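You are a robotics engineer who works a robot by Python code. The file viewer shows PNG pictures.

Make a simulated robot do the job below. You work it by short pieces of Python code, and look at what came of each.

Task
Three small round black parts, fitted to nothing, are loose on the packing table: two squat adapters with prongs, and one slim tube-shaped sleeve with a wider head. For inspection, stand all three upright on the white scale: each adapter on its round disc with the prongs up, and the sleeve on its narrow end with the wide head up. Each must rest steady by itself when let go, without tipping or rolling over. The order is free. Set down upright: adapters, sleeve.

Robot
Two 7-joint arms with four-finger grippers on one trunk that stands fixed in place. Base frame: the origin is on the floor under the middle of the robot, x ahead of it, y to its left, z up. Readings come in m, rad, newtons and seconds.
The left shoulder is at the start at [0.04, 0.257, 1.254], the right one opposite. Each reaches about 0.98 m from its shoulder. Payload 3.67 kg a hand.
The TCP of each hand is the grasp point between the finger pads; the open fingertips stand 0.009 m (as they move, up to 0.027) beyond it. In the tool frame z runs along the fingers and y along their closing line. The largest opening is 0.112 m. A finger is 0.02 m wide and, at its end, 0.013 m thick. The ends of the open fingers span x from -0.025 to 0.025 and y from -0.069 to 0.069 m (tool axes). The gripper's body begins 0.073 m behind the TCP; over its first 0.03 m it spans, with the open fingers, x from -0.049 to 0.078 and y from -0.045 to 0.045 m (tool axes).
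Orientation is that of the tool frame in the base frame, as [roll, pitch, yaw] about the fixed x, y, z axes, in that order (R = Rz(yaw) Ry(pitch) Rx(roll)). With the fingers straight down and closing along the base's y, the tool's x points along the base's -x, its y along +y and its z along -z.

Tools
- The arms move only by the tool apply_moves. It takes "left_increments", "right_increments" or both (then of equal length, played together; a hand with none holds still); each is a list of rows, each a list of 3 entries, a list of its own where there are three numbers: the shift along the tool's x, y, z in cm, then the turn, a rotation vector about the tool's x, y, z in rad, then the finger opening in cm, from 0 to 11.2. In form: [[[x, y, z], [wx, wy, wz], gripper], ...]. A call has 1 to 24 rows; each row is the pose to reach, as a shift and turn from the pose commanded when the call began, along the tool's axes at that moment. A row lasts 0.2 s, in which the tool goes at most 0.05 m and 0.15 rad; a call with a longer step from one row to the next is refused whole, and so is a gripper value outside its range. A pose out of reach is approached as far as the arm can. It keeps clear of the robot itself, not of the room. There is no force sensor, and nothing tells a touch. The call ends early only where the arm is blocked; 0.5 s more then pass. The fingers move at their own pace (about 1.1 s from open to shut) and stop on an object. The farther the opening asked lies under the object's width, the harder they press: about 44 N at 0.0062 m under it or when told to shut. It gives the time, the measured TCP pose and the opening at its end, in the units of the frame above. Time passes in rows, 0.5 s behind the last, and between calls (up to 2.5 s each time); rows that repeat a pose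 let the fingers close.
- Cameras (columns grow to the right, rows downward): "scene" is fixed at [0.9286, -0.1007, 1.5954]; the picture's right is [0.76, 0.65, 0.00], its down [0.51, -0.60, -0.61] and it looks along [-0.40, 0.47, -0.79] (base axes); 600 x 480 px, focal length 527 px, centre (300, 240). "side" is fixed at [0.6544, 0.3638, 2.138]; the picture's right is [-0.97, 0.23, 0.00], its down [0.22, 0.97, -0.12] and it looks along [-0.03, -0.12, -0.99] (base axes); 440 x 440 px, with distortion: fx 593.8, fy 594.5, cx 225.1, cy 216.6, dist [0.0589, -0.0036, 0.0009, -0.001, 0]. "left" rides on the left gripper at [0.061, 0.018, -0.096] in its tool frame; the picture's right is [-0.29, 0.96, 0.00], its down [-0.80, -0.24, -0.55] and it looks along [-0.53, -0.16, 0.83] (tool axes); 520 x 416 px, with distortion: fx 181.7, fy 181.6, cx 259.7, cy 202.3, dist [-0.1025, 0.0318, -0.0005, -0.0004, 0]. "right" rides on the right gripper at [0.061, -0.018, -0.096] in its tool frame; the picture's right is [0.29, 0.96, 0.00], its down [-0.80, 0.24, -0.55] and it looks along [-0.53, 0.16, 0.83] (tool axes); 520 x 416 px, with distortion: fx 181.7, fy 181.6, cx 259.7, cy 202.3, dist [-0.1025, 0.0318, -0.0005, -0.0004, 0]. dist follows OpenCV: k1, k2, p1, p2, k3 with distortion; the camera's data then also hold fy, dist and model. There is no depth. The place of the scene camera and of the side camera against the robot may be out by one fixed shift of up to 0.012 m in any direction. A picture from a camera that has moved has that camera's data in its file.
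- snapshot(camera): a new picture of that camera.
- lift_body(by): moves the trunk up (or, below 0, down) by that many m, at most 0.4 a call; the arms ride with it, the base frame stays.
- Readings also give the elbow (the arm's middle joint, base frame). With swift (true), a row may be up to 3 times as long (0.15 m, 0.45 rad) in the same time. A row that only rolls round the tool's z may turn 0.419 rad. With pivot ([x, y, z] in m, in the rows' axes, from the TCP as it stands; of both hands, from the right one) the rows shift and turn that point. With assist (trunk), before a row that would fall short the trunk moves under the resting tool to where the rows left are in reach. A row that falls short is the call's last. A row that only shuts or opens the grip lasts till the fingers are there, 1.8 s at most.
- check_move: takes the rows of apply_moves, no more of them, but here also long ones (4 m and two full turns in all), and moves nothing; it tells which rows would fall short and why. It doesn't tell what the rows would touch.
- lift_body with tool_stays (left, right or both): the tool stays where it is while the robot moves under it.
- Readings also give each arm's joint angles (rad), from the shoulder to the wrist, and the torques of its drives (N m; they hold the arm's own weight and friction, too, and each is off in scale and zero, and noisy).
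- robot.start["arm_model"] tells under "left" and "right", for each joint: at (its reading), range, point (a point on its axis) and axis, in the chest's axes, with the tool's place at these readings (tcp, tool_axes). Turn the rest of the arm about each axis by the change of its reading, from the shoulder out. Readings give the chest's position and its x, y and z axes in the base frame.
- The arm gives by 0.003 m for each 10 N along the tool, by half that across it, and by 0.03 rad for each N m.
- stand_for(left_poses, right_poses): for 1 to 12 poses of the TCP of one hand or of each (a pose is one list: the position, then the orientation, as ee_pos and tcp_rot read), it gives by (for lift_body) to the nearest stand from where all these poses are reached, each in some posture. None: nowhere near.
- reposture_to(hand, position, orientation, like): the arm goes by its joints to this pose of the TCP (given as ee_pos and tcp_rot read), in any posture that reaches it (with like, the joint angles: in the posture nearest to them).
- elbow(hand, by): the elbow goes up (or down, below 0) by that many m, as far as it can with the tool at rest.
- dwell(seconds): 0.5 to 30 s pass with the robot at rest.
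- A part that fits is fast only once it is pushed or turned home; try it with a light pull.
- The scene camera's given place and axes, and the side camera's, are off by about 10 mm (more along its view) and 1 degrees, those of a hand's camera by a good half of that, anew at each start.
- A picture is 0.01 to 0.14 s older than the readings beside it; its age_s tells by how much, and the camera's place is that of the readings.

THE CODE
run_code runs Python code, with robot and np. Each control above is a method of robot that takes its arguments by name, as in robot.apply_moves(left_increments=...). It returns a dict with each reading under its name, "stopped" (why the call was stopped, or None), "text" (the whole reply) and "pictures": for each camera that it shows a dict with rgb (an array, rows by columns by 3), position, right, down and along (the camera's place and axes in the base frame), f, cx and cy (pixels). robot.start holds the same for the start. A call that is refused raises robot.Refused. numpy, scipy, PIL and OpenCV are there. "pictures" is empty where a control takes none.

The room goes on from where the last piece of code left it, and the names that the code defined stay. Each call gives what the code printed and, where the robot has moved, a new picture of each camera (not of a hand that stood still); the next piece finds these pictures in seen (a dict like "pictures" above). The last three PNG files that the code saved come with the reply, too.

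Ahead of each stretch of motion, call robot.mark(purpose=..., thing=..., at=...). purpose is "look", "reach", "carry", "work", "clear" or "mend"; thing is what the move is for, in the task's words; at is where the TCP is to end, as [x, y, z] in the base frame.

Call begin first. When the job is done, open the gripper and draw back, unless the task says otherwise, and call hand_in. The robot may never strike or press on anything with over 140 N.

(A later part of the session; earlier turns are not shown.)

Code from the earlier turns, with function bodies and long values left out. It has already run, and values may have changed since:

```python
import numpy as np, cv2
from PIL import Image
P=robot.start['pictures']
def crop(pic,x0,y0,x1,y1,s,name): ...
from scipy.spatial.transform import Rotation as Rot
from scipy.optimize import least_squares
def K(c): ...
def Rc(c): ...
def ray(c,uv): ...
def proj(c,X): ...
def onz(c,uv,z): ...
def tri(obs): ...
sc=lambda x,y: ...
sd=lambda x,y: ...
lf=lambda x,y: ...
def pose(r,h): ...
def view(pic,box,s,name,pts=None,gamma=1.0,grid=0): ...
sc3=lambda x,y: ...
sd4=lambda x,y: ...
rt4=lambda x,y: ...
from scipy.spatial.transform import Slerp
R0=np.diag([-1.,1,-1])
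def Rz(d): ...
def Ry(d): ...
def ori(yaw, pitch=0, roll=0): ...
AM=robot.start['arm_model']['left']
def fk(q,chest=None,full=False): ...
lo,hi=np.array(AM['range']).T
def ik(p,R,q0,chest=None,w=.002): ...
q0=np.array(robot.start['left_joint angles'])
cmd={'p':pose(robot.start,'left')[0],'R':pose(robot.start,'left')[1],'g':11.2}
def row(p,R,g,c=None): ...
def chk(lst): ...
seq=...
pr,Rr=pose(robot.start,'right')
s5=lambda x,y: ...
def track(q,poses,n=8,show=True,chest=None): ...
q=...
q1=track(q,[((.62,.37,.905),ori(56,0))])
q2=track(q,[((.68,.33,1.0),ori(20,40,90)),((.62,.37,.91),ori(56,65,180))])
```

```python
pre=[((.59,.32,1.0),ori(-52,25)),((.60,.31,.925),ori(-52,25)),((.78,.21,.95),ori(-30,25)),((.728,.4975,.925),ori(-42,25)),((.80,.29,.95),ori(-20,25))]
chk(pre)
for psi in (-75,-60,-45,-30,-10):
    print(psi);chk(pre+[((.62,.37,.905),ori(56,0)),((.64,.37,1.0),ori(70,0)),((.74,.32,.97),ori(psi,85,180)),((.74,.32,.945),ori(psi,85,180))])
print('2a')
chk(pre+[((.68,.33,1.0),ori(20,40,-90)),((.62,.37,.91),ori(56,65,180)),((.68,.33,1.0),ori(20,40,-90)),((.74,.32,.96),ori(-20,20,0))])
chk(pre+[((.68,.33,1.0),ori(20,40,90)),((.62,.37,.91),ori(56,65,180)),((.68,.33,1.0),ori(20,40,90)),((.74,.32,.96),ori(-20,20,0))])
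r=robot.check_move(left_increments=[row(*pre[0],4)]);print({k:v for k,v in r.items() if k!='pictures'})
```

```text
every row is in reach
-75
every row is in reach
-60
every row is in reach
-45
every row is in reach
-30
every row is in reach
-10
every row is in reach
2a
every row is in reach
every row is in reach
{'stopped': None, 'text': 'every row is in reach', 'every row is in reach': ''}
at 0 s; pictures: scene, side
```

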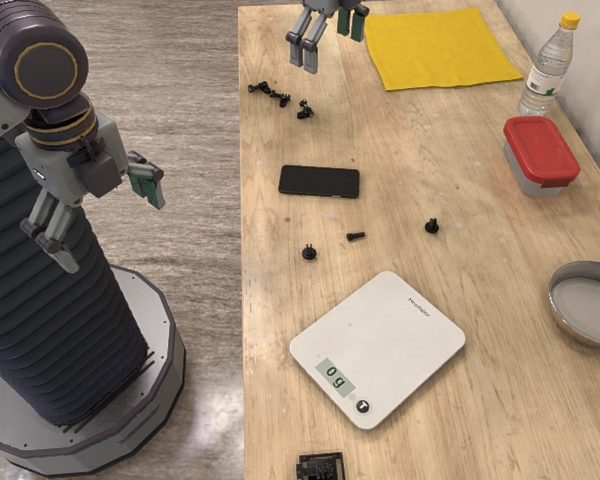

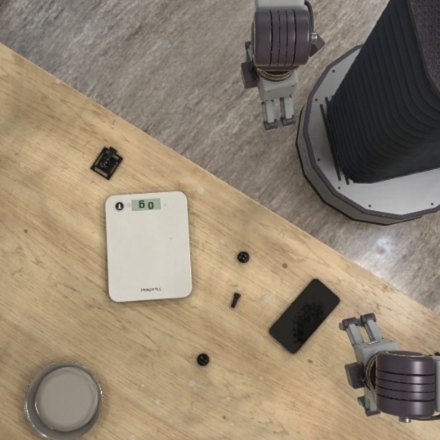

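```python
LOG=[]
def snap(r,tag):
    pics={c:robot.snapshot(camera=c)['pictures'][c] for c in ('left','scene','side')}
    LOG.append(dict(tag=tag,r={k:v for k,v in r.items() if k!='pictures'},pics=pics,cmd=dict(cmd)));return LOG[-1]
LOG.append(dict(tag='start',r={k:v for k,v in robot.start.items() if k!='pictures'},pics=P,cmd=dict(cmd)))
from scipy.interpolate import CubicSpline
from scipy.spatial.transform import RotationSpline
def plan(wps,g=None,v=.035,w=.12,nmin=2,gspan=(0,1)):
    ps=[cmd['p']]+[np.array(p,float) for p,R in wps];Rs=[cmd['R']]+[R for p,R in wps]
    d=[max(np.linalg.norm(ps[i+1]-ps[i])/v,Rot.from_matrix(Rs[i].T@Rs[i+1]).magnitude()/w,1e-3) for i in range(len(wps))]
    s=np.r_[0,np.cumsum(d)];S=s[-1]
    cs=CubicSpline(s,ps,bc_type='natural');rs=Slerp(s,Rot.from_matrix(Rs))
    n=max(nmin,int(np.ceil(S))+2)
    while True:
        vel=np.minimum(1,np.minimum((np.arange(n)+1)/2.5,(n-np.arange(n))/3.));t=np.cumsum(vel)/vel.sum()
        pp=cs(t*S);rr=rs(np.clip(t*S,0,S)).as_matrix()
        a=np.vstack([ps[0],pp]);b=[Rs[0]]+list(rr)
        if np.linalg.norm(np.diff(a,axis=0),axis=1).max()<min(.049,v*1.25) and max(Rot.from_matrix(b[i].T@b[i+1]).magnitude() for i in range(n))<min(.148,w*1.25):break
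        n+=1
    g1=cmd['g'] if g is None else g
    return [(pp[i],rr[i],cmd['g']+(g1-cmd['g'])*np.clip((t[i]-gspan[0])/(gspan[1]-gspan[0]),0,1)) for i in range(n)]
def play(L,tag=None):
    for i in range(0,len(L),24):
        c=L[i:i+24]
        r=robot.apply_moves(left_increments=[row(*x) for x in c])
        cmd.update(p=np.array(c[-1][0]),R=c[-1][1],g=c[-1][2])
        if r['stopped']: print('STOPPED',r['text']);break
    p,R=pose(r,'left')
    print('t',r['t'],'pos',p,'err mm',np.round(1000*(p-cmd['p']),1),'rot err',np.round(Rot.from_matrix(R@cmd['R'].T).as_rotvec(),4),'gap',r['left_finger_gap'],'\n q',r['left_joint angles'],'elbow',r['left_elbow'],'chest',r.get('chest position'),'\n tq',r['left_joint torques'])
    if tag: snap(r,tag)
    return r
Ra=ori(-52,25);A1=np.array([.602,.311,.897])
gp=A1-Ra@np.array([.015,0,.018]);hov=gp-Ra[:,2]*.08
print(gp,hov)
robot.mark(purpose='reach',thing='adapter',at=list(map(float,gp)))
r=play(plan([(hov,Ra)],g=4.5),'hovA1')
view(LOG[-1]['pics']['left'],(130,60,430,320),4,'a.png',None,.7,20)
```

```text
[0.6057 0.3063 0.9197] [0.5849 0.3329 0.9922]
t 4.0 pos [0.5821 0.3311 0.9949] err mm [-2.8 -1.8  2.7] rot err [-0.0054  0.001  -0.004 ] gap 0.0443 
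 q [-0.822, 2.032, 0.532, 1.85, 2.021, -0.766, -0.515] elbow [0.1828, 0.5644, 1.349] chest [0.006, 0.0023, 1.252] 
 tq [18.29, 9.99, 12.19, -2.96, 0.42, 0.67, -0.17]
at 4 s; pictures: scene, left, side, a.png
```

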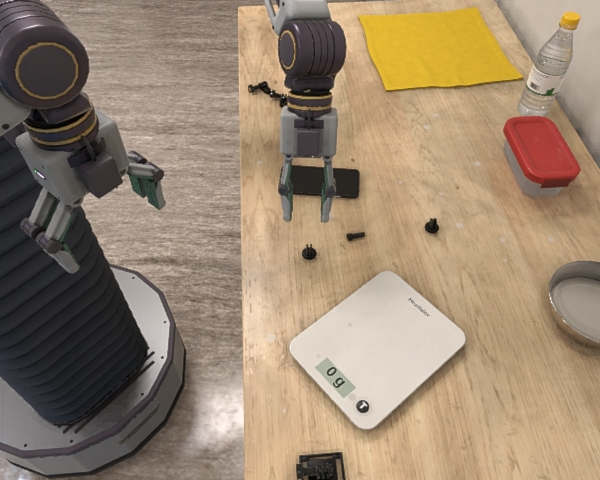

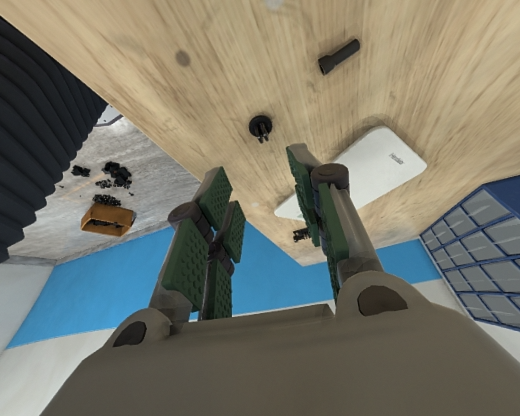

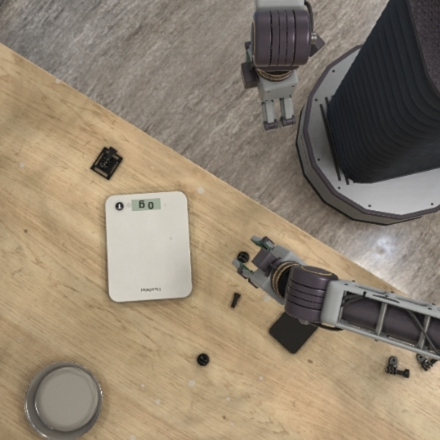

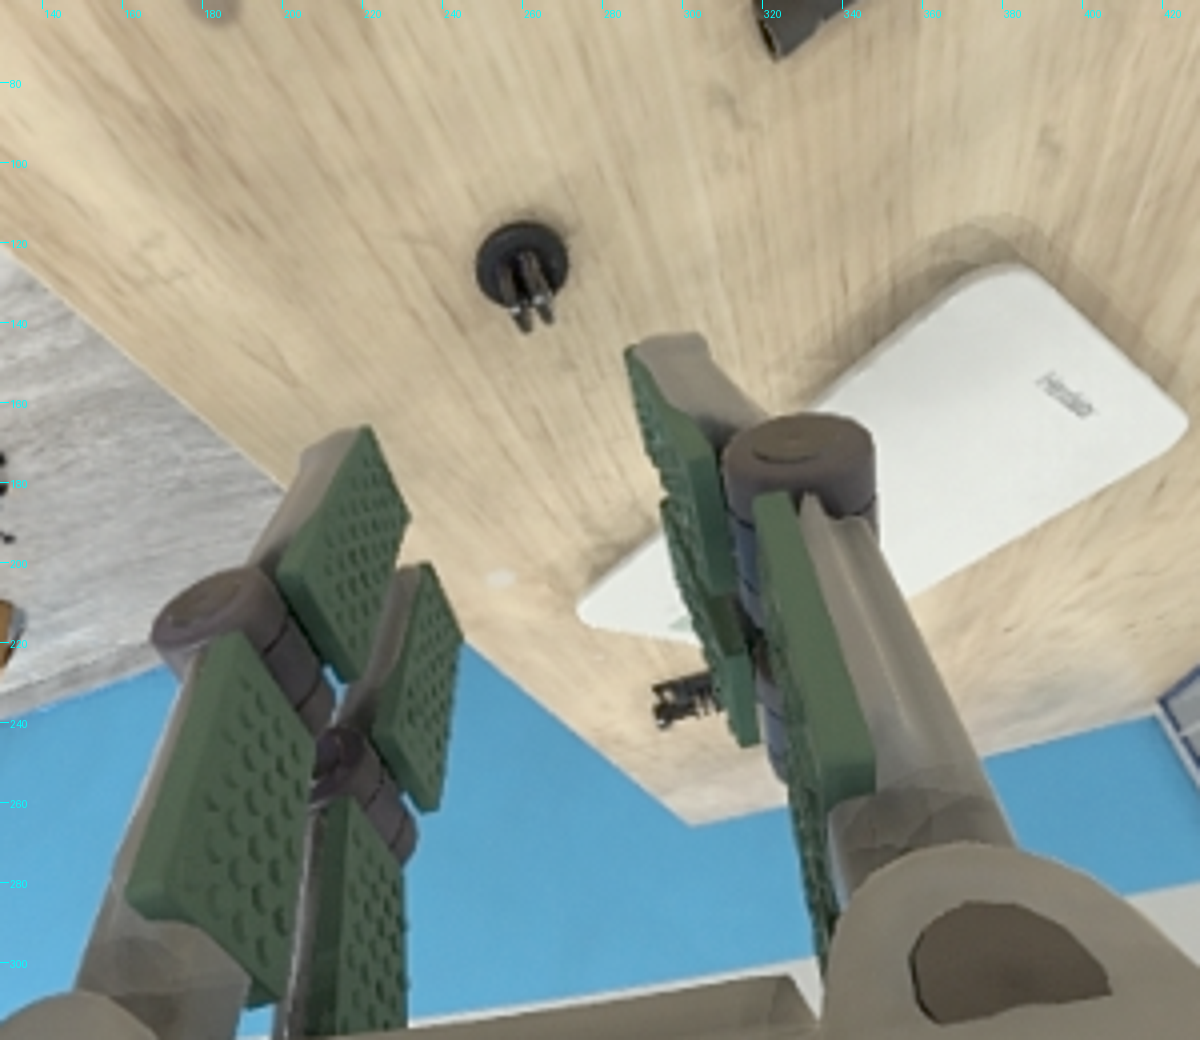

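```python
L0=LOG[-1];print({k:v for k,v in L0['pics']['left'].items() if k!='rgb'});print(robot.snapshot(camera='left')['text'])
CAL=dict(left=np.zeros(6),scene=np.zeros(6),side=np.zeros(6),zt=.878,shot={})
def cam(i,name,C=None):
    C=C or CAL;c=dict(LOG[i]['pics'][name]);d=C[name]
    if name=='left':
        p,R=pose(LOG[i]['r'],'left');tc=R.T@(c['position']-p);Rt=R.T@Rc(c).T
        s=C['shot'].get(i,np.zeros(6));p=p+s[:3];R=Rot.from_rotvec(s[3:]).as_matrix()@R
        pos=p+R@(TC+d[:3]);M=R@Rot.from_rotvec(d[3:]).as_matrix()@RT
    else:
        pos=c['position']+d[:3];M=Rot.from_rotvec(d[3:]).as_matrix()@Rc(c).T
    c.update(position=pos,right=M[:,0],down=M[:,1],along=M[:,2]);return c
for i in range(2):
    p,R=pose(LOG[i]['r'],'left');c=LOG[i]['pics']['left'];print(R.T@(c['position']-p),(R.T@Rc(c).T).ravel())
p,R=pose(LOG[1]['r'],'left');c=LOG[1]['pics']['left'];TC=R.T@(c['position']-p);RT=R.T@Rc(c).T
GX,GY=np.meshgrid(np.arange(.38,.98,.001),np.arange(.05,.75,.001))
def ortho(c,z):
    X=np.c_[GX.ravel(),GY.ravel(),np.full(GX.size,z)];Y=(X-c['position'])@Rc(c).T
    x=Y[:,0]/np.maximum(Y[:,2],1e-6);y=Y[:,1]/np.maximum(Y[:,2],1e-6);r2=x*x+y*y;ok=(Y[:,2]>0)&(r2<4.5)
    k1,k2,p1,p2,_=c.get('dist',np.zeros(5));f=1+k1*r2+k2*r2*r2
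    u=c['f']*(x*f+2*p1*x*y+p2*(r2+2*x*x))+c['cx'];v=c.get('fy',c['f'])*(y*f+p1*(r2+2*y*y)+2*p2*x*y)+c['cy']
    u[~ok]=-10
    return cv2.remap(np.asarray(c['rgb']).astype(np.uint8),u.reshape(GX.shape).astype('f4'),v.reshape(GX.shape).astype('f4'),cv2.INTER_CUBIC)
O=[ortho(cam(i,n),.878) for i,n in [(0,'left'),(1,'left'),(0,'scene'),(0,'side')]]
Image.fromarray(np.vstack([np.hstack(O[:2]),np.hstack(O[2:])])).save('a.png')
view(L0['pics']['left'],(305,25,375,90),14,'b.png',None,.55,10)
view(L0['pics']['left'],(235,105,285,150),18,'c.png',None,.55,10)
```

```text
{'position': array([0.5383, 0.4184, 1.0566]), 'right': array([0.9166, 0.3818, 0.119 ]), 'down': array([ 0.1108, -0.5281,  0.842 ]), 'along': array([ 0.3843, -0.7585, -0.5263]), 'f': 181.7, 'cx': 259.7, 'cy': 202.3, 'fy': 181.6, 'dist': array([-0.1025,  0.0318, -0.0005, -0.0004,  0.    ]), 'model': 'radial', 'age_s': 0.039}
taken
[ 0.0607  0.0177 -0.096 ] [-0.2903 -0.7963 -0.5307  0.9569 -0.2414 -0.1614  0.0004 -0.5547  0.8321]
[ 0.0604  0.0186 -0.0967] [-0.2872 -0.7972 -0.531   0.9579 -0.2394 -0.1587 -0.0006 -0.5542  0.8324]
at 4 s; pictures: a.png, b.png, c.png
```

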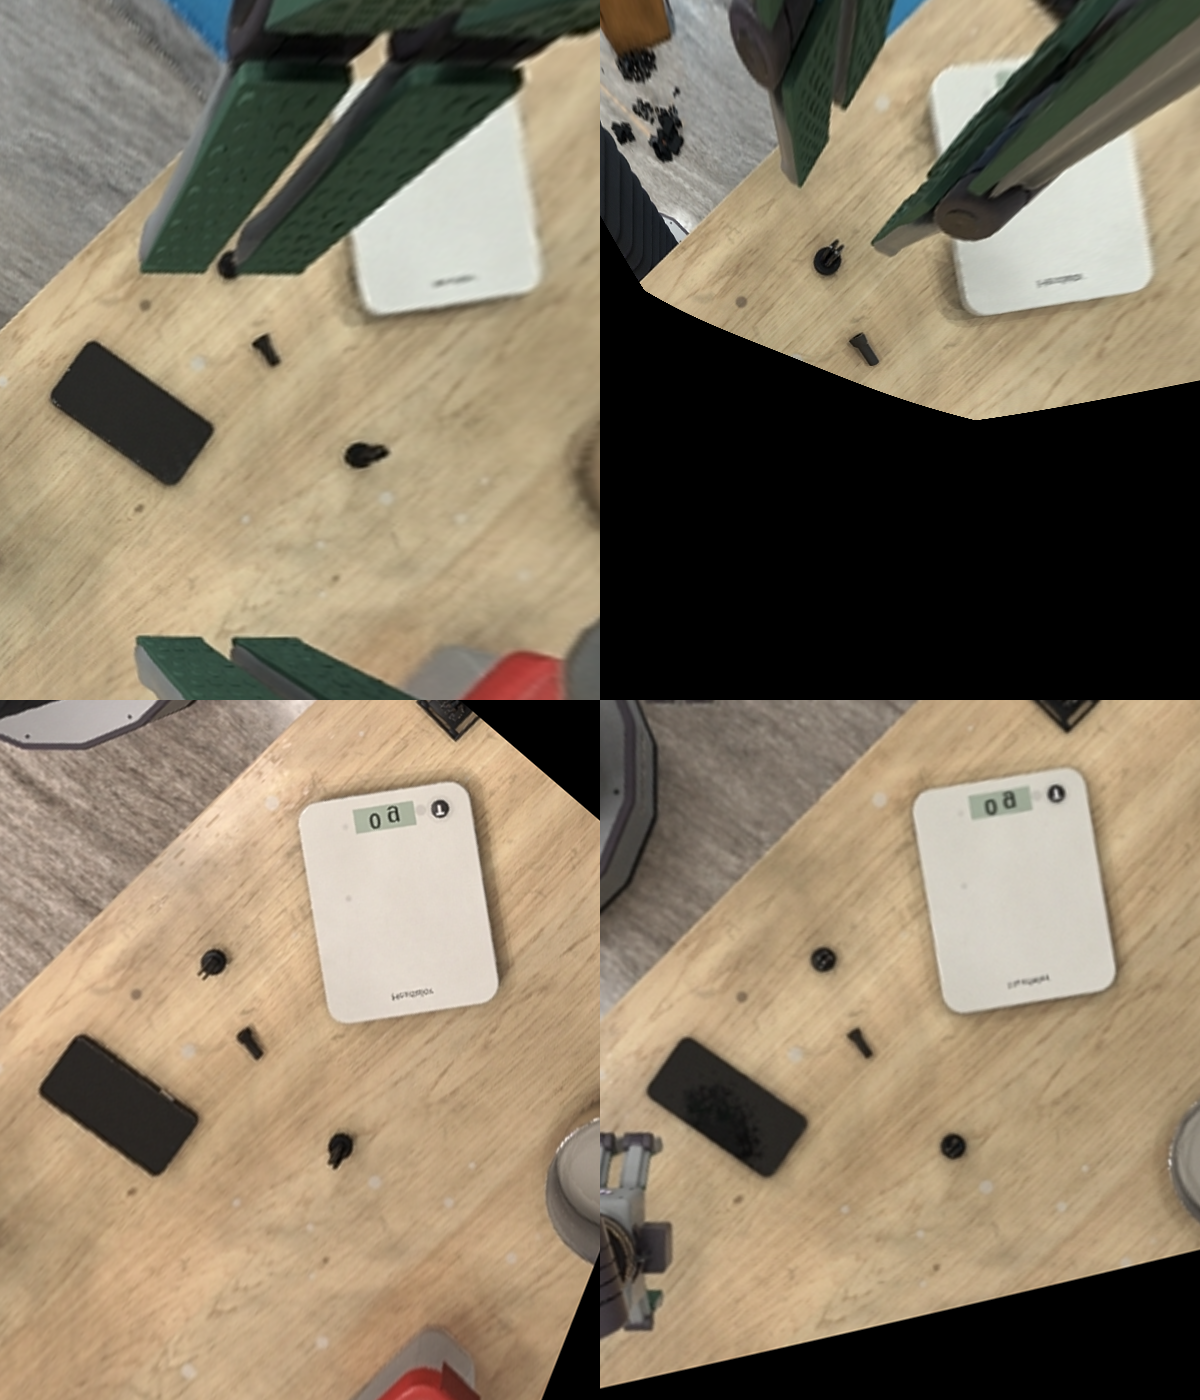

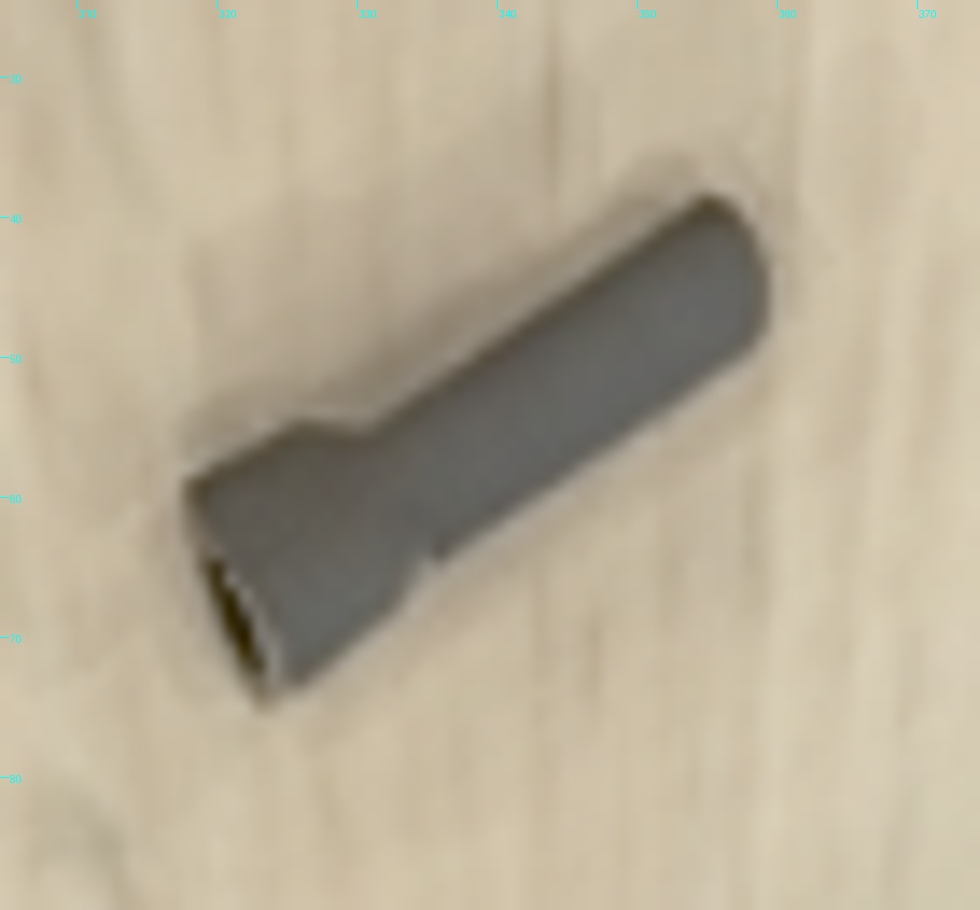

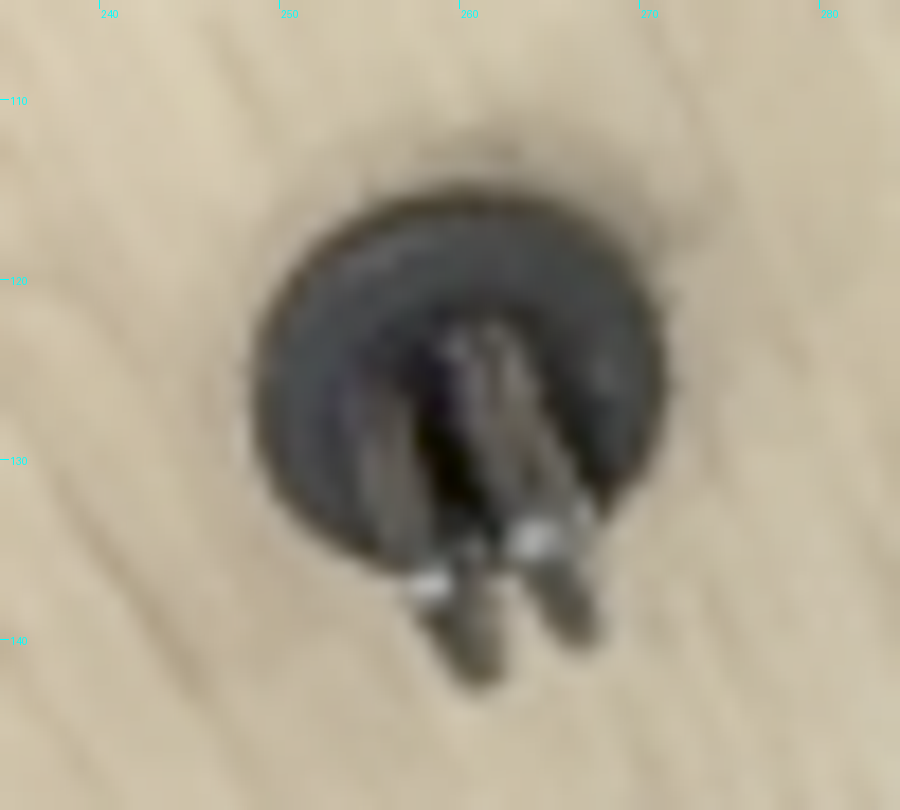

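```python
TC=np.array([.0606,.0182,-.0963]);RT=np.array([[-.2874,-.7975,-.5303],[.9578,-.2394,-.1591],[0,-.5537,.8327]]);U,_,V=np.linalg.svd(RT);RT=U@V
def tpose(i,C=None):
    C=C or CAL;p,R=pose(LOG[i]['r'],'left');c=LOG[i]['pics']['left']
    R2=Rc(c).T@RT.T;p2=c['position']-R2@TC
    R=Rot.from_matrix([R,R2]).mean().as_matrix();p=(p+p2)/2
    s=C['shot'].get(i,np.zeros(6));return p+s[:3],Rot.from_rotvec(s[3:]).as_matrix()@R
def cam(i,name,C=None):
    C=C or CAL;c=dict(LOG[i]['pics'][name]);d=C[name]
    if name=='left':
        p,R=tpose(i,C);pos=p+R@(TC+d[:3]);M=R@Rot.from_rotvec(d[3:]).as_matrix()@RT
    else:
        pos=c['position']+d[:3];M=Rot.from_rotvec(d[3:]).as_matrix()@Rc(c).T
    c.update(position=pos,right=M[:,0],down=M[:,1],along=M[:,2]);return c
def feat(o):
    hsv=cv2.cvtColor(cv2.GaussianBlur(o,(0,0),1.5),cv2.COLOR_RGB2HSV)
    m=(hsv[...,0]>8)&(hsv[...,0]<28)&(hsv[...,1]>35)&(hsv[...,1]<140)&(hsv[...,2]>125)
    m=cv2.morphologyEx(m.astype('u1'),cv2.MORPH_CLOSE,np.ones((15,15),'u1'))&(hsv[...,2]>105)
    m=m&((GX-.38)*.757+(GY-.378)*.653>.012)
    m=cv2.erode(m.astype('u1'),np.ones((9,9),'u1'))
    g=np.log(o.astype('f4').mean(2)+5);mf=m.astype('f4')
    bg=cv2.GaussianBlur(g*mf,(0,0),7)/(cv2.GaussianBlur(mf,(0,0),7)+1e-6)
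    return cv2.GaussianBlur((g-bg)*mf,(0,0),1.2),m
def match(a,b,S=14,H=20,step=20,th=.6):
    ca,cb=cam(*a),cam(*b);z=CAL['zt'];fa,ma=feat(ortho(ca,z));fb,mb=feat(ortho(cb,z));out=[]
    for y in range(H+S,GX.shape[0]-H-S,step):
        for x in range(H+S,GX.shape[1]-H-S,step):
            if ma[y-H:y+H+1,x-H:x+H+1].mean()<.95 or mb[y-H:y+H+1,x-H:x+H+1].mean()<.9: continue
            c=cv2.matchTemplate(fb[y-H-S:y+H+S+1,x-H-S:x+H+S+1],fa[y-H:y+H+1,x-H:x+H+1],cv2.TM_CCOEFF_NORMED)
            j,i=np.unravel_index(c.argmax(),c.shape)
            if c[j,i]<th or not(0<i<2*S and 0<j<2*S):continue
            g=np.array([c[j,i+1]-c[j,i-1],c[j+1,i]-c[j-1,i]])/2
            hxy=(c[j+1,i+1]+c[j-1,i-1]-c[j+1,i-1]-c[j-1,i+1])/4
            Hs=-np.array([[c[j,i+1]+c[j,i-1]-2*c[j,i],hxy],[hxy,c[j+1,i]+c[j-1,i]-2*c[j,i]]])
            ev,E=np.linalg.eigh(Hs)
            if ev[0]<.003:continue
            d=np.array([i-S,j-S])+np.linalg.solve(Hs,g)
            X=np.array([GX[y,x],GY[y,x],z]);W=(E*np.sqrt(ev/(1.05-c[j,i])*4)).T
            out.append((proj(ca,X)[0],proj(cb,X+np.r_[d*.001,0])[0],W))
    if not out: return None
    def nrm(c,uv):
        d=c.get('dist',None);p=cv2.undistortPointsIter(np.array(uv)[:,None],K(c),None if d is None else np.array(d,float),None,None,(3,100,1e-9))[:,0];return np.c_[p,np.ones(len(p))]
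    return dict(a=a,b=b,ua=nrm(ca,[o[0] for o in out]),ub=nrm(cb,[o[1] for o in out]),W=np.array([o[2] for o in out]))
def hit(c,n,z):
    v=n@Rc(c);return c['position']+v*((z-c['position'][2])/v[:,2])[:,None]
EXTRA=[]
def BA(M,show=True):
    sh=sorted({k[0] for m in M for k in (m['a'],m['b']) if k[1]=='left'})
    def un(x): return dict(left=x[:6],scene=x[6:12],side=x[12:18],zt=.878+x[18],e=x[19:25],shot={s:x[25+6*k:31+6*k] for k,s in enumerate(sh)})
    sig=np.r_[[.004]*3,[.008]*3,[.012]*3,[.015]*3,[.012]*3,[.015]*3,.05,[.003]*6,np.tile([.0006]*3+[.002]*3,len(sh))]
    def f(x,parts=False):
        C=un(x);cs={};res=[]
        for m in M:
            for k in (m['a'],m['b']):
                if k not in cs: cs[k]=cam(*k,C)
            d=(hit(cs[m['a']],m['ua'],C['zt'])-hit(cs[m['b']],m['ub'],C['zt']))[:,:2]*1000
            r=np.einsum('nij,nj->ni',m['W'],d).ravel();res.append(d if parts else np.sign(r)*np.sqrt(2*(np.sqrt(1+r*r)-1)))
        if parts:return res
        return np.concatenate(res+[x/sig]+[e(C) for e in EXTRA])
    s=least_squares(f,np.zeros(len(sig)),x_scale=sig);CAL.update(un(s.x));sd_=np.sqrt(np.diag(np.linalg.inv(s.jac.T@s.jac)))
    if show:
        print([(m['a'],m['b'],len(d),round(float(np.median(np.linalg.norm(d,axis=1))),2)) for m,d in zip(M,f(s.x,True))])
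        for k in ('left','scene','side','zt','e'):print(k,CAL[k])
        print('sd left',sd_[:6],'zt',sd_[18]);print({k:np.round(v*1000,1) for k,v in CAL['shot'].items()})
pairs=[((0,'left'),(0,'scene')),((0,'left'),(0,'side')),((1,'left'),(0,'scene')),((1,'left'),(0,'side')),((0,'side'),(0,'scene')),((1,'left'),(0,'left'))]
M=[m for m in (match(a,b,S=22) for a,b in pairs) if m];BA(M)
M=[m for m in (match(a,b,S=5) for a,b in pairs) if m];BA(M)
```

```text
[((0, 'left'), (0, 'scene'), 310, 0.19), ((0, 'left'), (0, 'side'), 258, 0.22), ((1, 'left'), (0, 'scene'), 78, 0.28), ((1, 'left'), (0, 'side'), 85, 0.21), ((0, 'side'), (0, 'scene'), 338, 0.2), ((1, 'left'), (0, 'left'), 52, 0.33)]
left [ 0.0029 -0.0015 -0.0026 -0.0038 -0.0052  0.0061]
scene [ 0.0042  0.0019  0.0026  0.0099  0.0045 -0.0067]
side [-0.0026 -0.0043 -0.0134  0.0112  0.0016  0.0015]
zt 0.8858970590421896
e [-0.  0. -0.  0.  0. -0.]
sd left [0.0015 0.0018 0.0033 0.0017 0.0014 0.0041] zt 0.0039117124589214645
{0: array([-0. , -0.2, -0.2, -0.1,  0.6, -0. ]), 1: array([ 0. ,  0.2,  0.2, -0.4, -1. , -0.1])}
[((0, 'left'), (0, 'scene'), 350, 0.14), ((0, 'left'), (0, 'side'), 296, 0.19), ((1, 'left'), (0, 'scene'), 95, 0.18), ((1, 'left'), (0, 'side'), 101, 0.2), ((0, 'side'), (0, 'scene'), 373, 0.13), ((1, 'left'), (0, 'left'), 63, 0.24)]
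left [ 0.0027 -0.0015 -0.0026 -0.0039 -0.0051  0.0069]
scene [ 0.0039  0.0015  0.0027  0.0098  0.0045 -0.0074]
side [-0.0034 -0.0047 -0.0135  0.0114  0.001   0.0007]
zt 0.8860449053791253
e [-0.  0. -0.  0.  0.  0.]
sd left [0.0015 0.0018 0.0033 0.0017 0.0014 0.0041] zt 0.00390327152685275
{0: array([-0. , -0.1, -0.1, -0.3,  0.5,  0. ]), 1: array([ 0. ,  0.1,  0.1, -0.2, -1.1, -0.1])}
at 4 s; pictures: none, as the robot has not moved
```

```python
view(LOG[1]['pics']['left'],(195,135,315,235),10,'a.png',None,.6,10)
view(LOG[1]['pics']['scene'],(270,150,345,230),13,'b.png',None,.6,10)
view(LOG[1]['pics']['side'],(225,225,295,295),14,'c.png',None,.6,10)
```

```text
at 4 s; pictures: a.png, b.png, c.png
```

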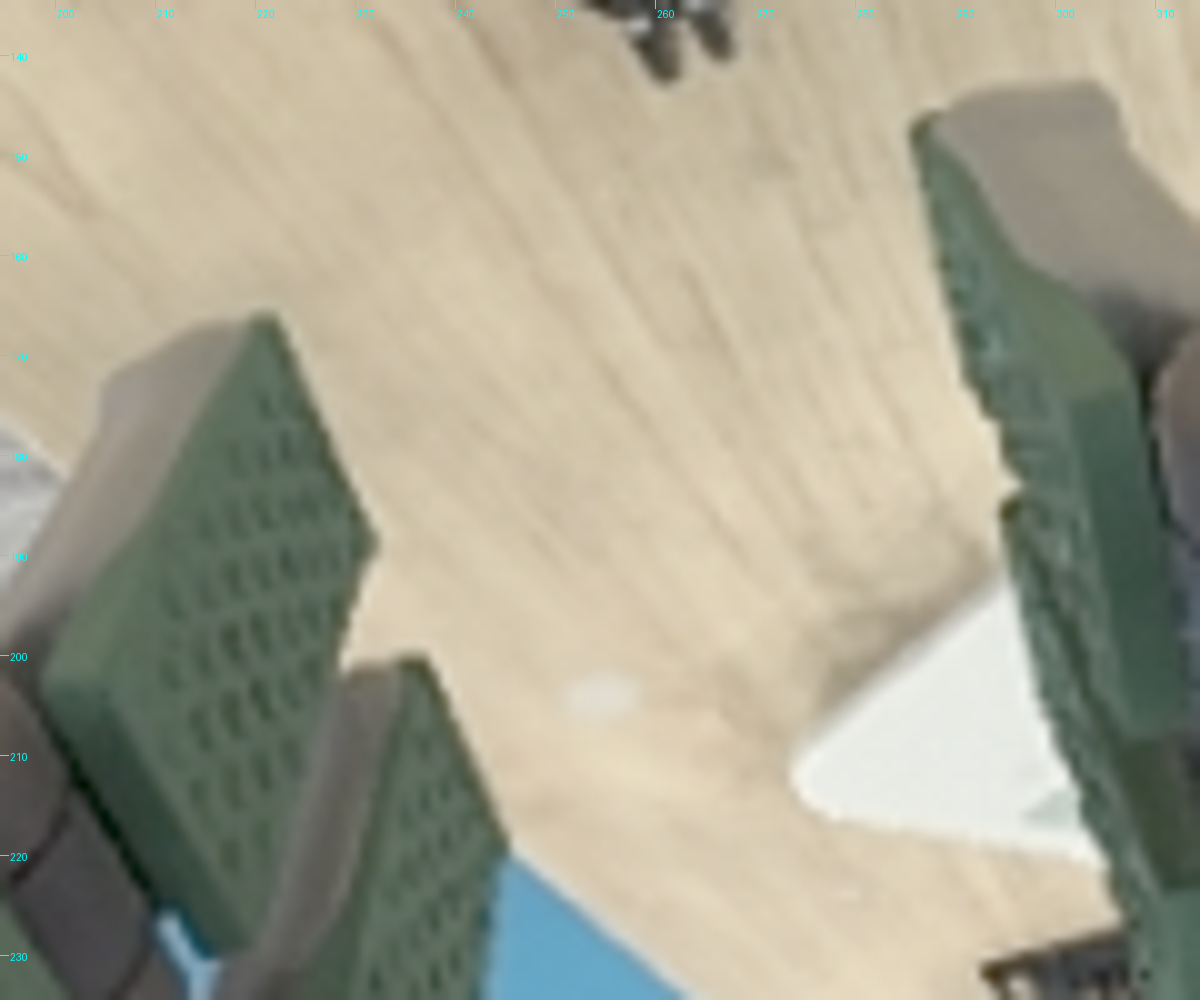

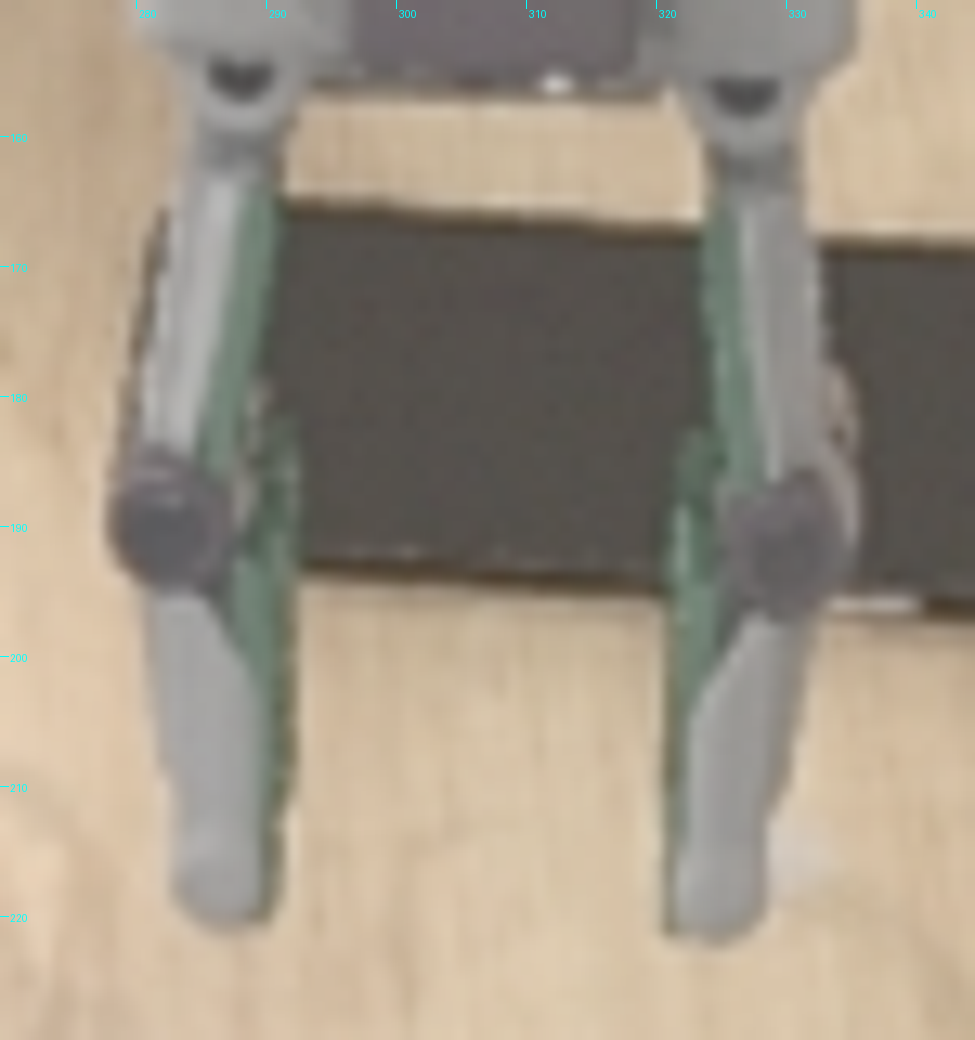

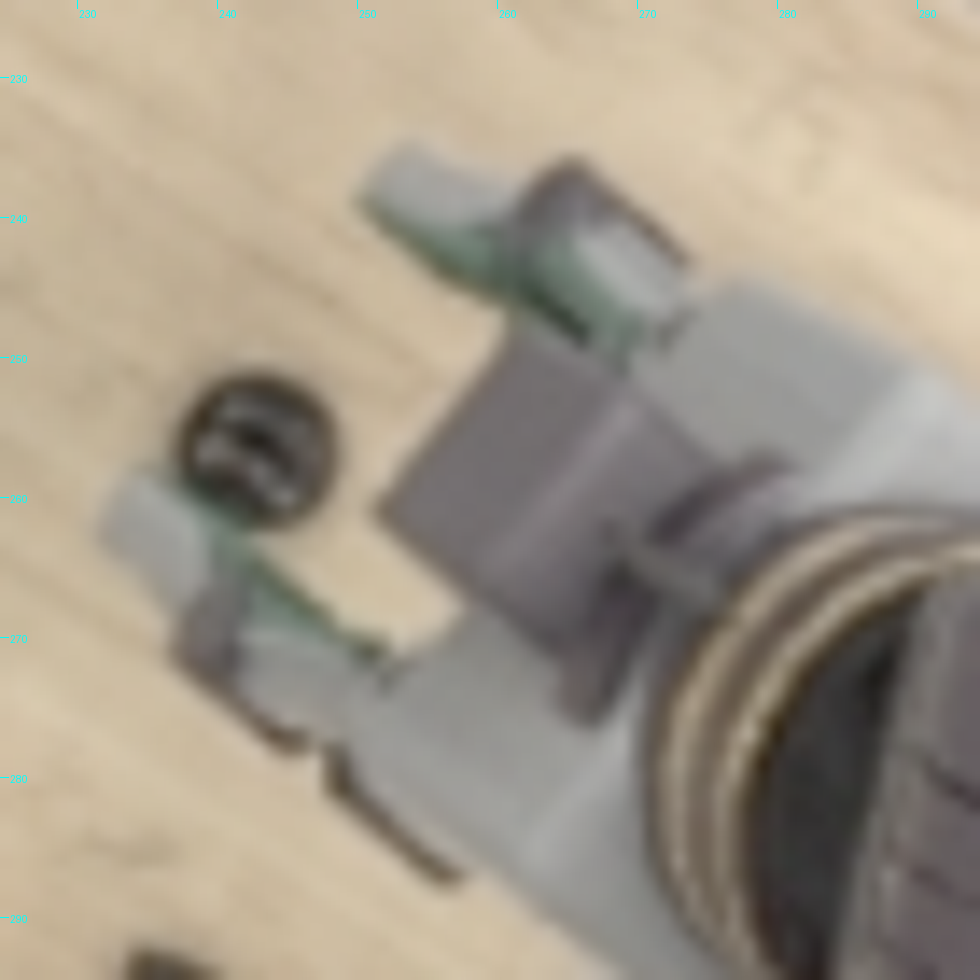

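```python
def px(x0,y0,s): return lambda x,y:(x0+x/s-.5,y0+y/s-.5)
a0=px(80,170,6);b0=px(330,120,6);a1=px(195,135,10);s1=px(270,150,13);d1=px(225,225,14)
# (shot,cam,x,side,uv)
FO=[(0,'left',.025,-1,a0(548,129)),(0,'left',.005,-1,a0(637,265)),(0,'left',-.005,-1,a0(680,331)),(0,'left',-.025,-1,a0(751,435)),
(0,'left',.025,1,b0(105,119)),(0,'left',.005,1,b0(115,306)),(0,'left',-.005,1,b0(120,389)),(0,'left',-.025,1,b0(123,531)),
(1,'left',.025,-1,a1(274,310)),(1,'left',.005,-1,a1(380,543)),(1,'left',-.005,-1,a1(427,652)),(1,'left',-.025,-1,a1(513,850)),
(1,'left',.025,1,a1(908,122)),(1,'left',-.005,1,a1(1000,500)),
(1,'scene',-.025,-1,s1(274,925)),(1,'scene',-.025,1,s1(666,941)),(1,'side',-.025,-1,d1(353,200)),(1,'side',-.025,1,d1(158,465))]
def tipz(gap): # parallel links, refined by the fit
    return np.interp(gap,[0,.01,.03,.045,.112],[.0255,.0262,.027,.0265,.0085])
def fres(C):
    e=C['e'];o=[]
    for i,n,x,s,uv in FO:
        gap=LOG[i]['r']['left_finger_gap'];p,R=tpose(i,C)
        X=np.array([x+np.sign(x)*(e[2] if abs(x)<.01 else e[4]),s*(gap/2+e[3]),tipz(gap)+(e[0] if gap>.1 else e[1])])
        o.append((proj(cam(i,n,C),p+R@X)[0]-uv)/(.5 if n=='left' else .7))
    return np.r_[np.ravel(o),e[0]/.001,e[1]/.0015,e[4]/.0007,e[3]/.001]
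EXTRA=[fres];BA(M);print(np.round(fres(CAL),1))
zt=CAL['zt']
o={'A1':[(cam(1,'left'),px(235,105,18)(460,382)),(cam(0,'scene'),px(295,238,24)(340,372)),(cam(0,'side'),px(233,247,24)(250,245))],
'A1top':[(cam(1,'left'),px(235,105,18)(520,640)),(cam(0,'scene'),px(295,238,24)(338,160)),(cam(0,'side'),px(233,247,24)(250,245))],
'A2':[(cam(0,'left'),lf(873,353)),(cam(0,'scene'),px(417,211,24)(358,392)),(cam(0,'side'),px(193,349,24)(240,255))],
'head':[(cam(1,'left'),px(305,25,14)(232,595)),(cam(0,'scene'),sc(404,252)),(cam(0,'side'),px(225,290,24)(302,85))],
'tip':[(cam(1,'left'),px(305,25,14)(738,270)),(cam(0,'scene'),sc(510,236)),(cam(0,'side'),px(225,290,24)(182,420))],
'logo':[(cam(0,'scene'),sc3(447,472)),(cam(0,'side'),sd4(284,638)),(cam(1,'left'),px(130,60,4)(1067,396))],
'dot':[(cam(0,'scene'),sc3(238,524)),(cam(0,'side'),sd4(364,434))],'T':[(cam(0,'scene'),sc3(278,769)),(cam(0,'side'),sd4(157,304))]}
for k,v in o.items(): X,e=tri(v);print(k,X,round((X[2]-zt)*1000,1),e)
```

```text
[((0, 'left'), (0, 'scene'), 350, 0.14), ((0, 'left'), (0, 'side'), 296, 0.19), ((1, 'left'), (0, 'scene'), 95, 0.18), ((1, 'left'), (0, 'side'), 101, 0.2), ((0, 'side'), (0, 'scene'), 373, 0.13), ((1, 'left'), (0, 'left'), 63, 0.25)]
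left [ 0.0037 -0.0018  0.0025 -0.0042 -0.005   0.0069]
scene [ 0.0065 -0.0024  0.0003  0.0098  0.0045 -0.007 ]
side [-0.0022 -0.0061 -0.0128  0.0114  0.0012  0.0011]
zt 0.8795552585650452
e [-0.0003 -0.0007  0.0002  0.0006  0.      0.    ]
sd left [0.0003 0.0003 0.0008 0.0015 0.0014 0.0018] zt 0.00113415680957198
{0: array([ 0.3, -0.2,  0.4, -0.6,  0.3,  0.4]), 1: array([-0.3,  0.2, -0.3, -0.4, -0.9,  0.1])}
[-0.1 -0.3  0.1  0.1 -0.2 -0.9  0.4  0.4  0.4  0.2  0.2 -0.2 -0.4  0.2  0.   0.1  0.1  0.2 -0.3  0.5  0.1  0.5 -0.2 -1.5  0.1 -0.3 -0.4  0.6  0.1 -0.4 -0.5
 -0.5 -0.7  0.5 -2.1 -0.3 -0.3 -0.4  0.   0.6]
A1 [0.6    0.3181 0.8849] 5.3 [array([-0.1,  0.2]), array([0.1, 0.1]), array([0.1, 0.1])]
A1top [0.6002 0.3184 0.9087] 29.2 [array([-0.1,  0.2]), array([0.6, 0.2]), array([ 0.4, -0.2])]
A2 [0.7277 0.5021 0.8852] 5.7 [array([0. , 0.1]), array([-0.1,  0.2]), array([0.1, 0.1])]
head [0.6281 0.3885 0.885 ] 5.5 [array([0. , 0.8]), array([0.3, 0.3]), array([0.5, 0.1])]
tip [0.6461 0.4138 0.884 ] 4.5 [array([ 0.1, -0.2]), array([-0.4, -0.1]), array([-0.3,  0.2])]
logo [0.8005 0.3401 0.8972] 17.7 [array([-0.4,  0. ]), array([-0.2,  0.2]), array([0. , 0.1])]
dot [0.7376 0.2468 0.8974] 17.8 [array([0.1, 0. ]), array([ 0.1, -0.1])]
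T [0.8274 0.1571 0.8999] 20.3 [array([0.1, 0. ]), array([ 0., -0.])]
at 4 s; pictures: none, as the robot has not moved
```

```python
def tocmd(p,R,i=-1):
    i=i%len(LOG);pt,Rt=tpose(i);c=LOG[i]['cmd']
    return np.array(p)+(c['p']-pt),(c['R']@Rt.T)@R
def hdir(y): return np.array([np.cos(np.radians(y)),np.sin(np.radians(y)),0])
COR=np.array([.025,0,.0255])
A1=np.array([.600,.3182,zt])
gp=A1-.005*hdir(-52)+[0,0,.0135]-Ra@COR
print(gp,tpose(1)[0],cmd['p'])
robot.mark(purpose='reach',thing='adapter',at=list(map(float,gp)))
r=play(plan([(tocmd(gp,Ra)[0],Ra)],g=2.6,v=.025),'preA1')
print(tpose(len(LOG)-1)[0]-gp)
view(LOG[-1]['pics']['left'],(200,110,340,240),8,'a.png',None,.6,10)
view(LOG[-1]['pics']['scene'],(270,195,350,275),12,'b.png',None,.6,10)
```

```text
[0.6042 0.3128 0.9267] [0.582  0.3314 0.9948] [0.5849 0.3329 0.9922]
t 5.9 pos [0.6051 0.3108 0.925 ] err mm [-2.  -3.5  0.9] rot err [ 0.0001 -0.0029 -0.0059] gap 0.0261 
 q [-1.009, 2.19, 0.529, 1.747, 2.101, -0.579, -0.564] elbow [0.2402, 0.5305, 1.3495] chest [0.0057, 0.0016, 1.2542] 
 tq [21.92, 7.67, 10.38, -2.54, 0.16, 0.79, -0.14]
[ 0.0009 -0.001  -0.0013]
at 6 s; pictures: scene, left, side, a.png, b.png
```

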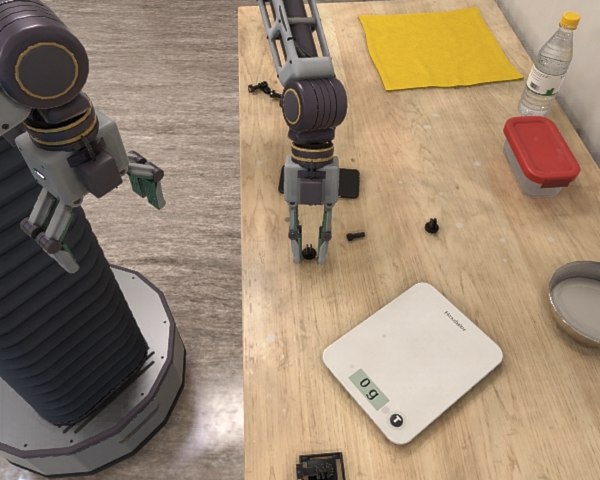

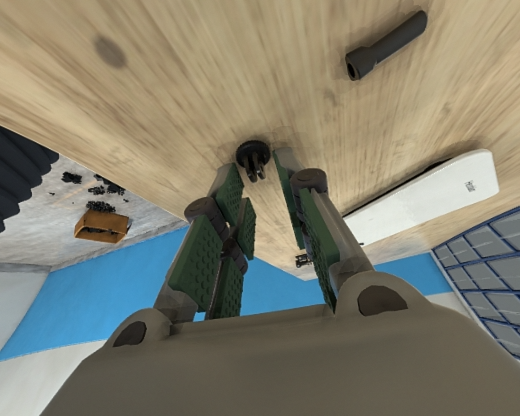

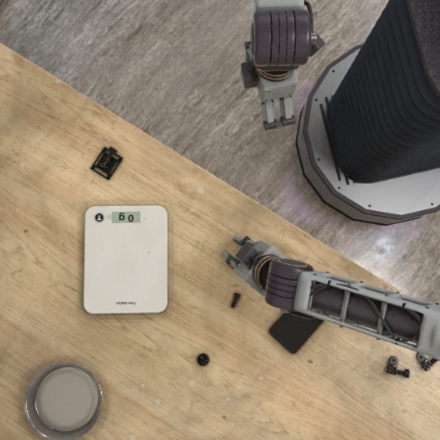

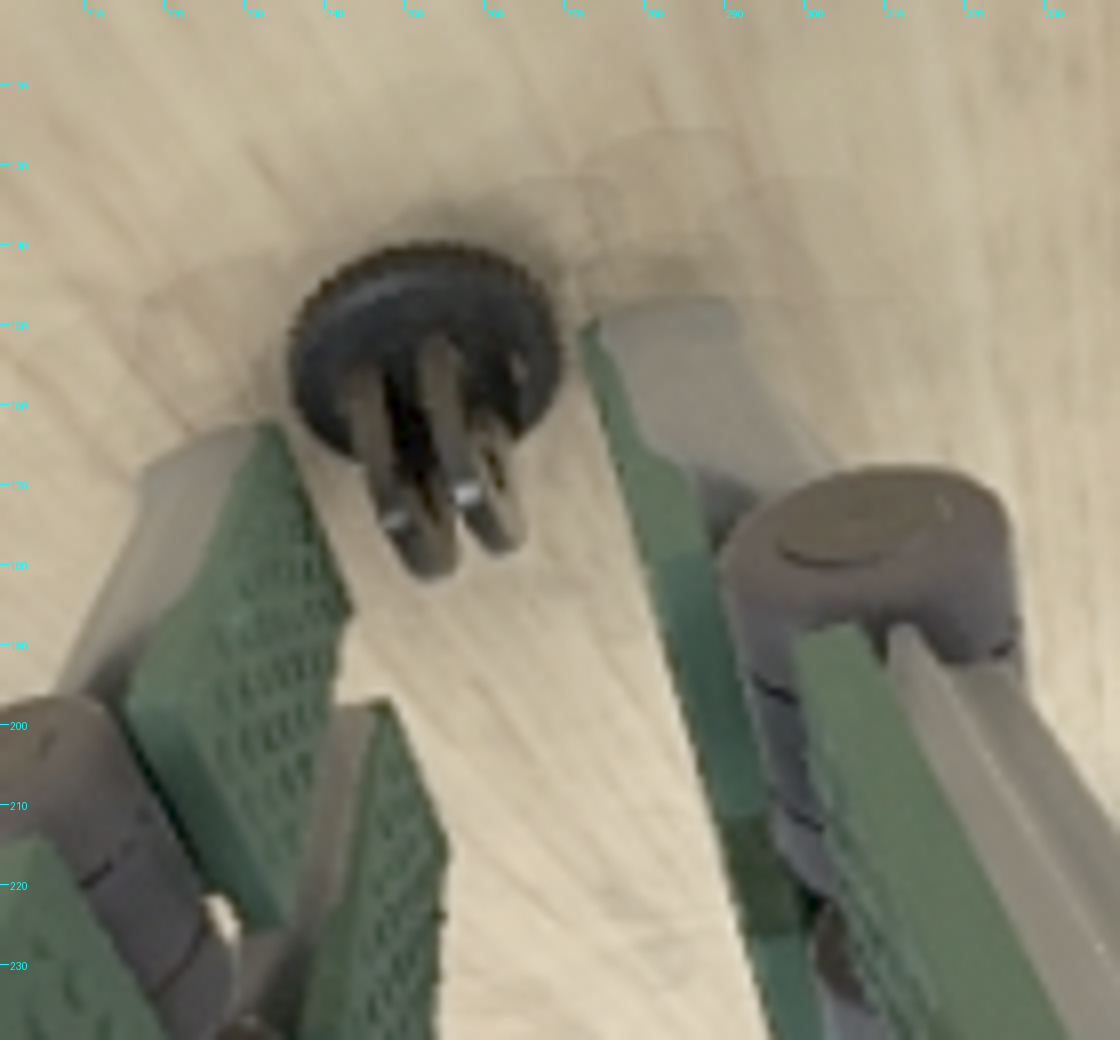

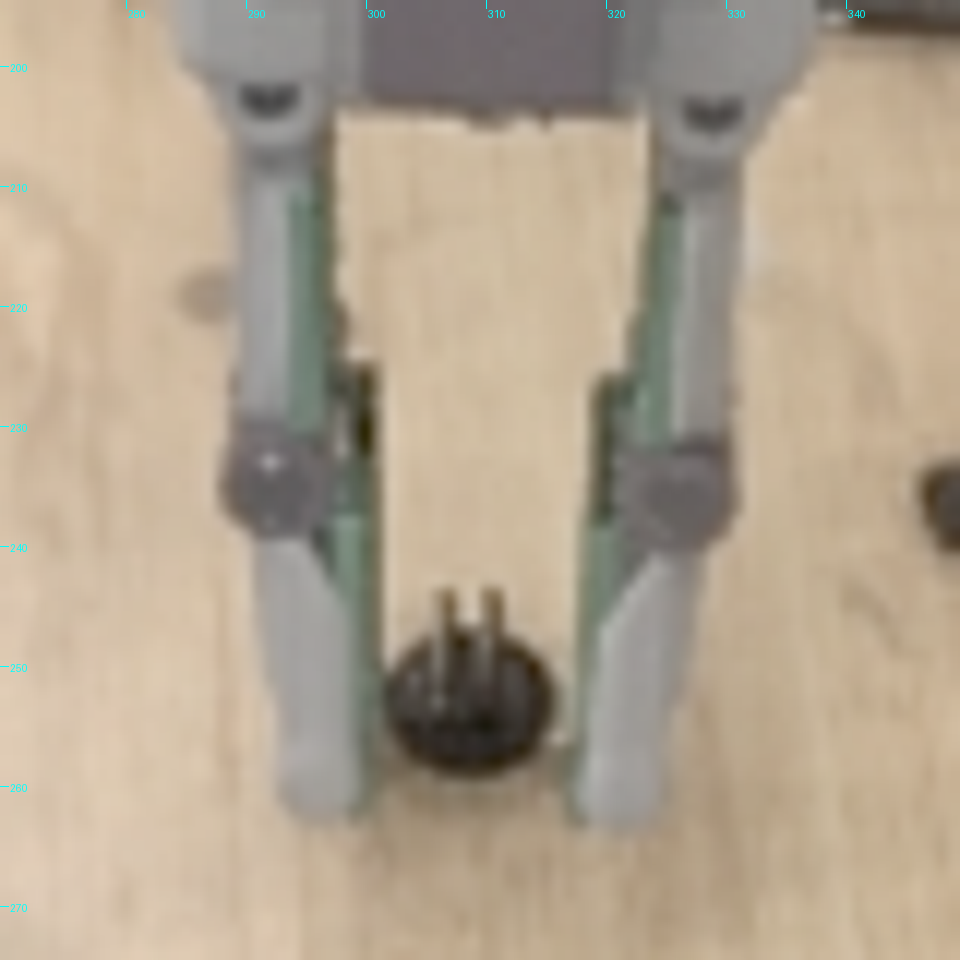

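```python
ZS=.8973
def scale_rect(i):
    out={}
    for n in ('side','scene'):
        o=ortho(cam(i,n),ZS);hsv=cv2.cvtColor(o,cv2.COLOR_RGB2HSV)
        m=((hsv[...,1]<38)&(hsv[...,2]>175)&(GX>.66)&(GY<.47)&(GY>.11)).astype('u1');m=cv2.morphologyEx(m,cv2.MORPH_OPEN,np.ones((7,7),'u1'))
        c=max(cv2.findContours(m,cv2.RETR_EXTERNAL,cv2.CHAIN_APPROX_NONE)[0],key=cv2.contourArea)
        rc=cv2.minAreaRect(c);out[n]=(np.array(rc[0])*.001+[.38,.05],rc[1],rc[2],cv2.boxPoints(rc)*.001+[.38,.05])
    return out
for i in range(3):
    for k,v in scale_rect(i).items():print(i,k,v[0],np.round(v[1]),round(v[2],1),v[3].round(3).tolist())
M+=[m for m in (match((2,'left'),b,S=5,H=15,step=12) for b in [(0,'scene'),(1,'left'),(0,'side')]) if m]
a2=px(200,110,8)
FO+=[(2,'left',.025,-1,a2(277,419)),(2,'left',.005,-1,a2(355,607)),(2,'left',-.005,-1,a2(388,698)),(2,'left',-.025,-1,a2(452,850)),(2,'left',.025,1,a2(580,322))]
BA(M);zt=CAL['zt']
view(LOG[2]['pics']['left'],(330,0,440,95),10,'a.png',None,.55,10)
Image.fromarray(np.hstack([ortho(cam(2,'side'),ZS),ortho(cam(2,'scene'),ZS)])[::-1]).save('b.png')
```

```text
0 side [0.7865 0.2515] [219. 169.] 80.7 [[0.685, 0.157], [0.852, 0.13], [0.888, 0.346], [0.721, 0.373]]
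0 scene [0.7872 0.2502] [220. 169.] 80.7 [[0.686, 0.155], [0.853, 0.128], [0.888, 0.345], [0.722, 0.372]]
1 side [0.7865 0.2515] [219. 169.] 80.7 [[0.685, 0.157], [0.852, 0.13], [0.888, 0.346], [0.721, 0.373]]
1 scene [0.7871 0.2504] [220. 169.] 80.7 [[0.686, 0.156], [0.853, 0.128], [0.888, 0.345], [0.721, 0.372]]
2 side [0.8367 0.2671] [219. 169.] 77.6 [[0.731, 0.178], [0.896, 0.142], [0.943, 0.356], [0.778, 0.392]]
2 scene [0.8374 0.2661] [219. 169.] 77.7 [[0.732, 0.177], [0.897, 0.141], [0.943, 0.355], [0.778, 0.391]]
[((0, 'left'), (0, 'scene'), 350, 0.14), ((0, 'left'), (0, 'side'), 296, 0.2), ((1, 'left'), (0, 'scene'), 95, 0.17), ((1, 'left'), (0, 'side'), 101, 0.19), ((0, 'side'), (0, 'scene'), 373, 0.13), ((1, 'left'), (0, 'left'), 63, 0.25), ((2, 'left'), (0, 'scene'), 106, 0.29), ((2, 'left'), (1, 'left'), 112, 0.24), ((2, 'left'), (0, 'side'), 115, 0.24)]
left [ 0.0037 -0.0017  0.0023 -0.0036 -0.0051  0.0073]
scene [ 0.0065 -0.0034  0.001   0.0098  0.0045 -0.0076]
side [-0.0021 -0.0064 -0.0118  0.0112  0.0012  0.0005]
zt 0.8797007176337641
e [-0.0005 -0.0007  0.0002  0.0007  0.     -0.    ]
sd left [0.0002 0.0002 0.0007 0.0013 0.0011 0.0017] zt 0.0009399868201855884
{0: array([ 0.3, -0.4,  0.5, -0.1,  0.4,  0.2]), 1: array([-0.3, -0.3, -0.3, -0.2, -1.1,  0.2]), 2: array([-0.1,  0.7, -0.2, -0.6,  0.6, -0.2])}
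at 6 s; pictures: a.png, b.png
```

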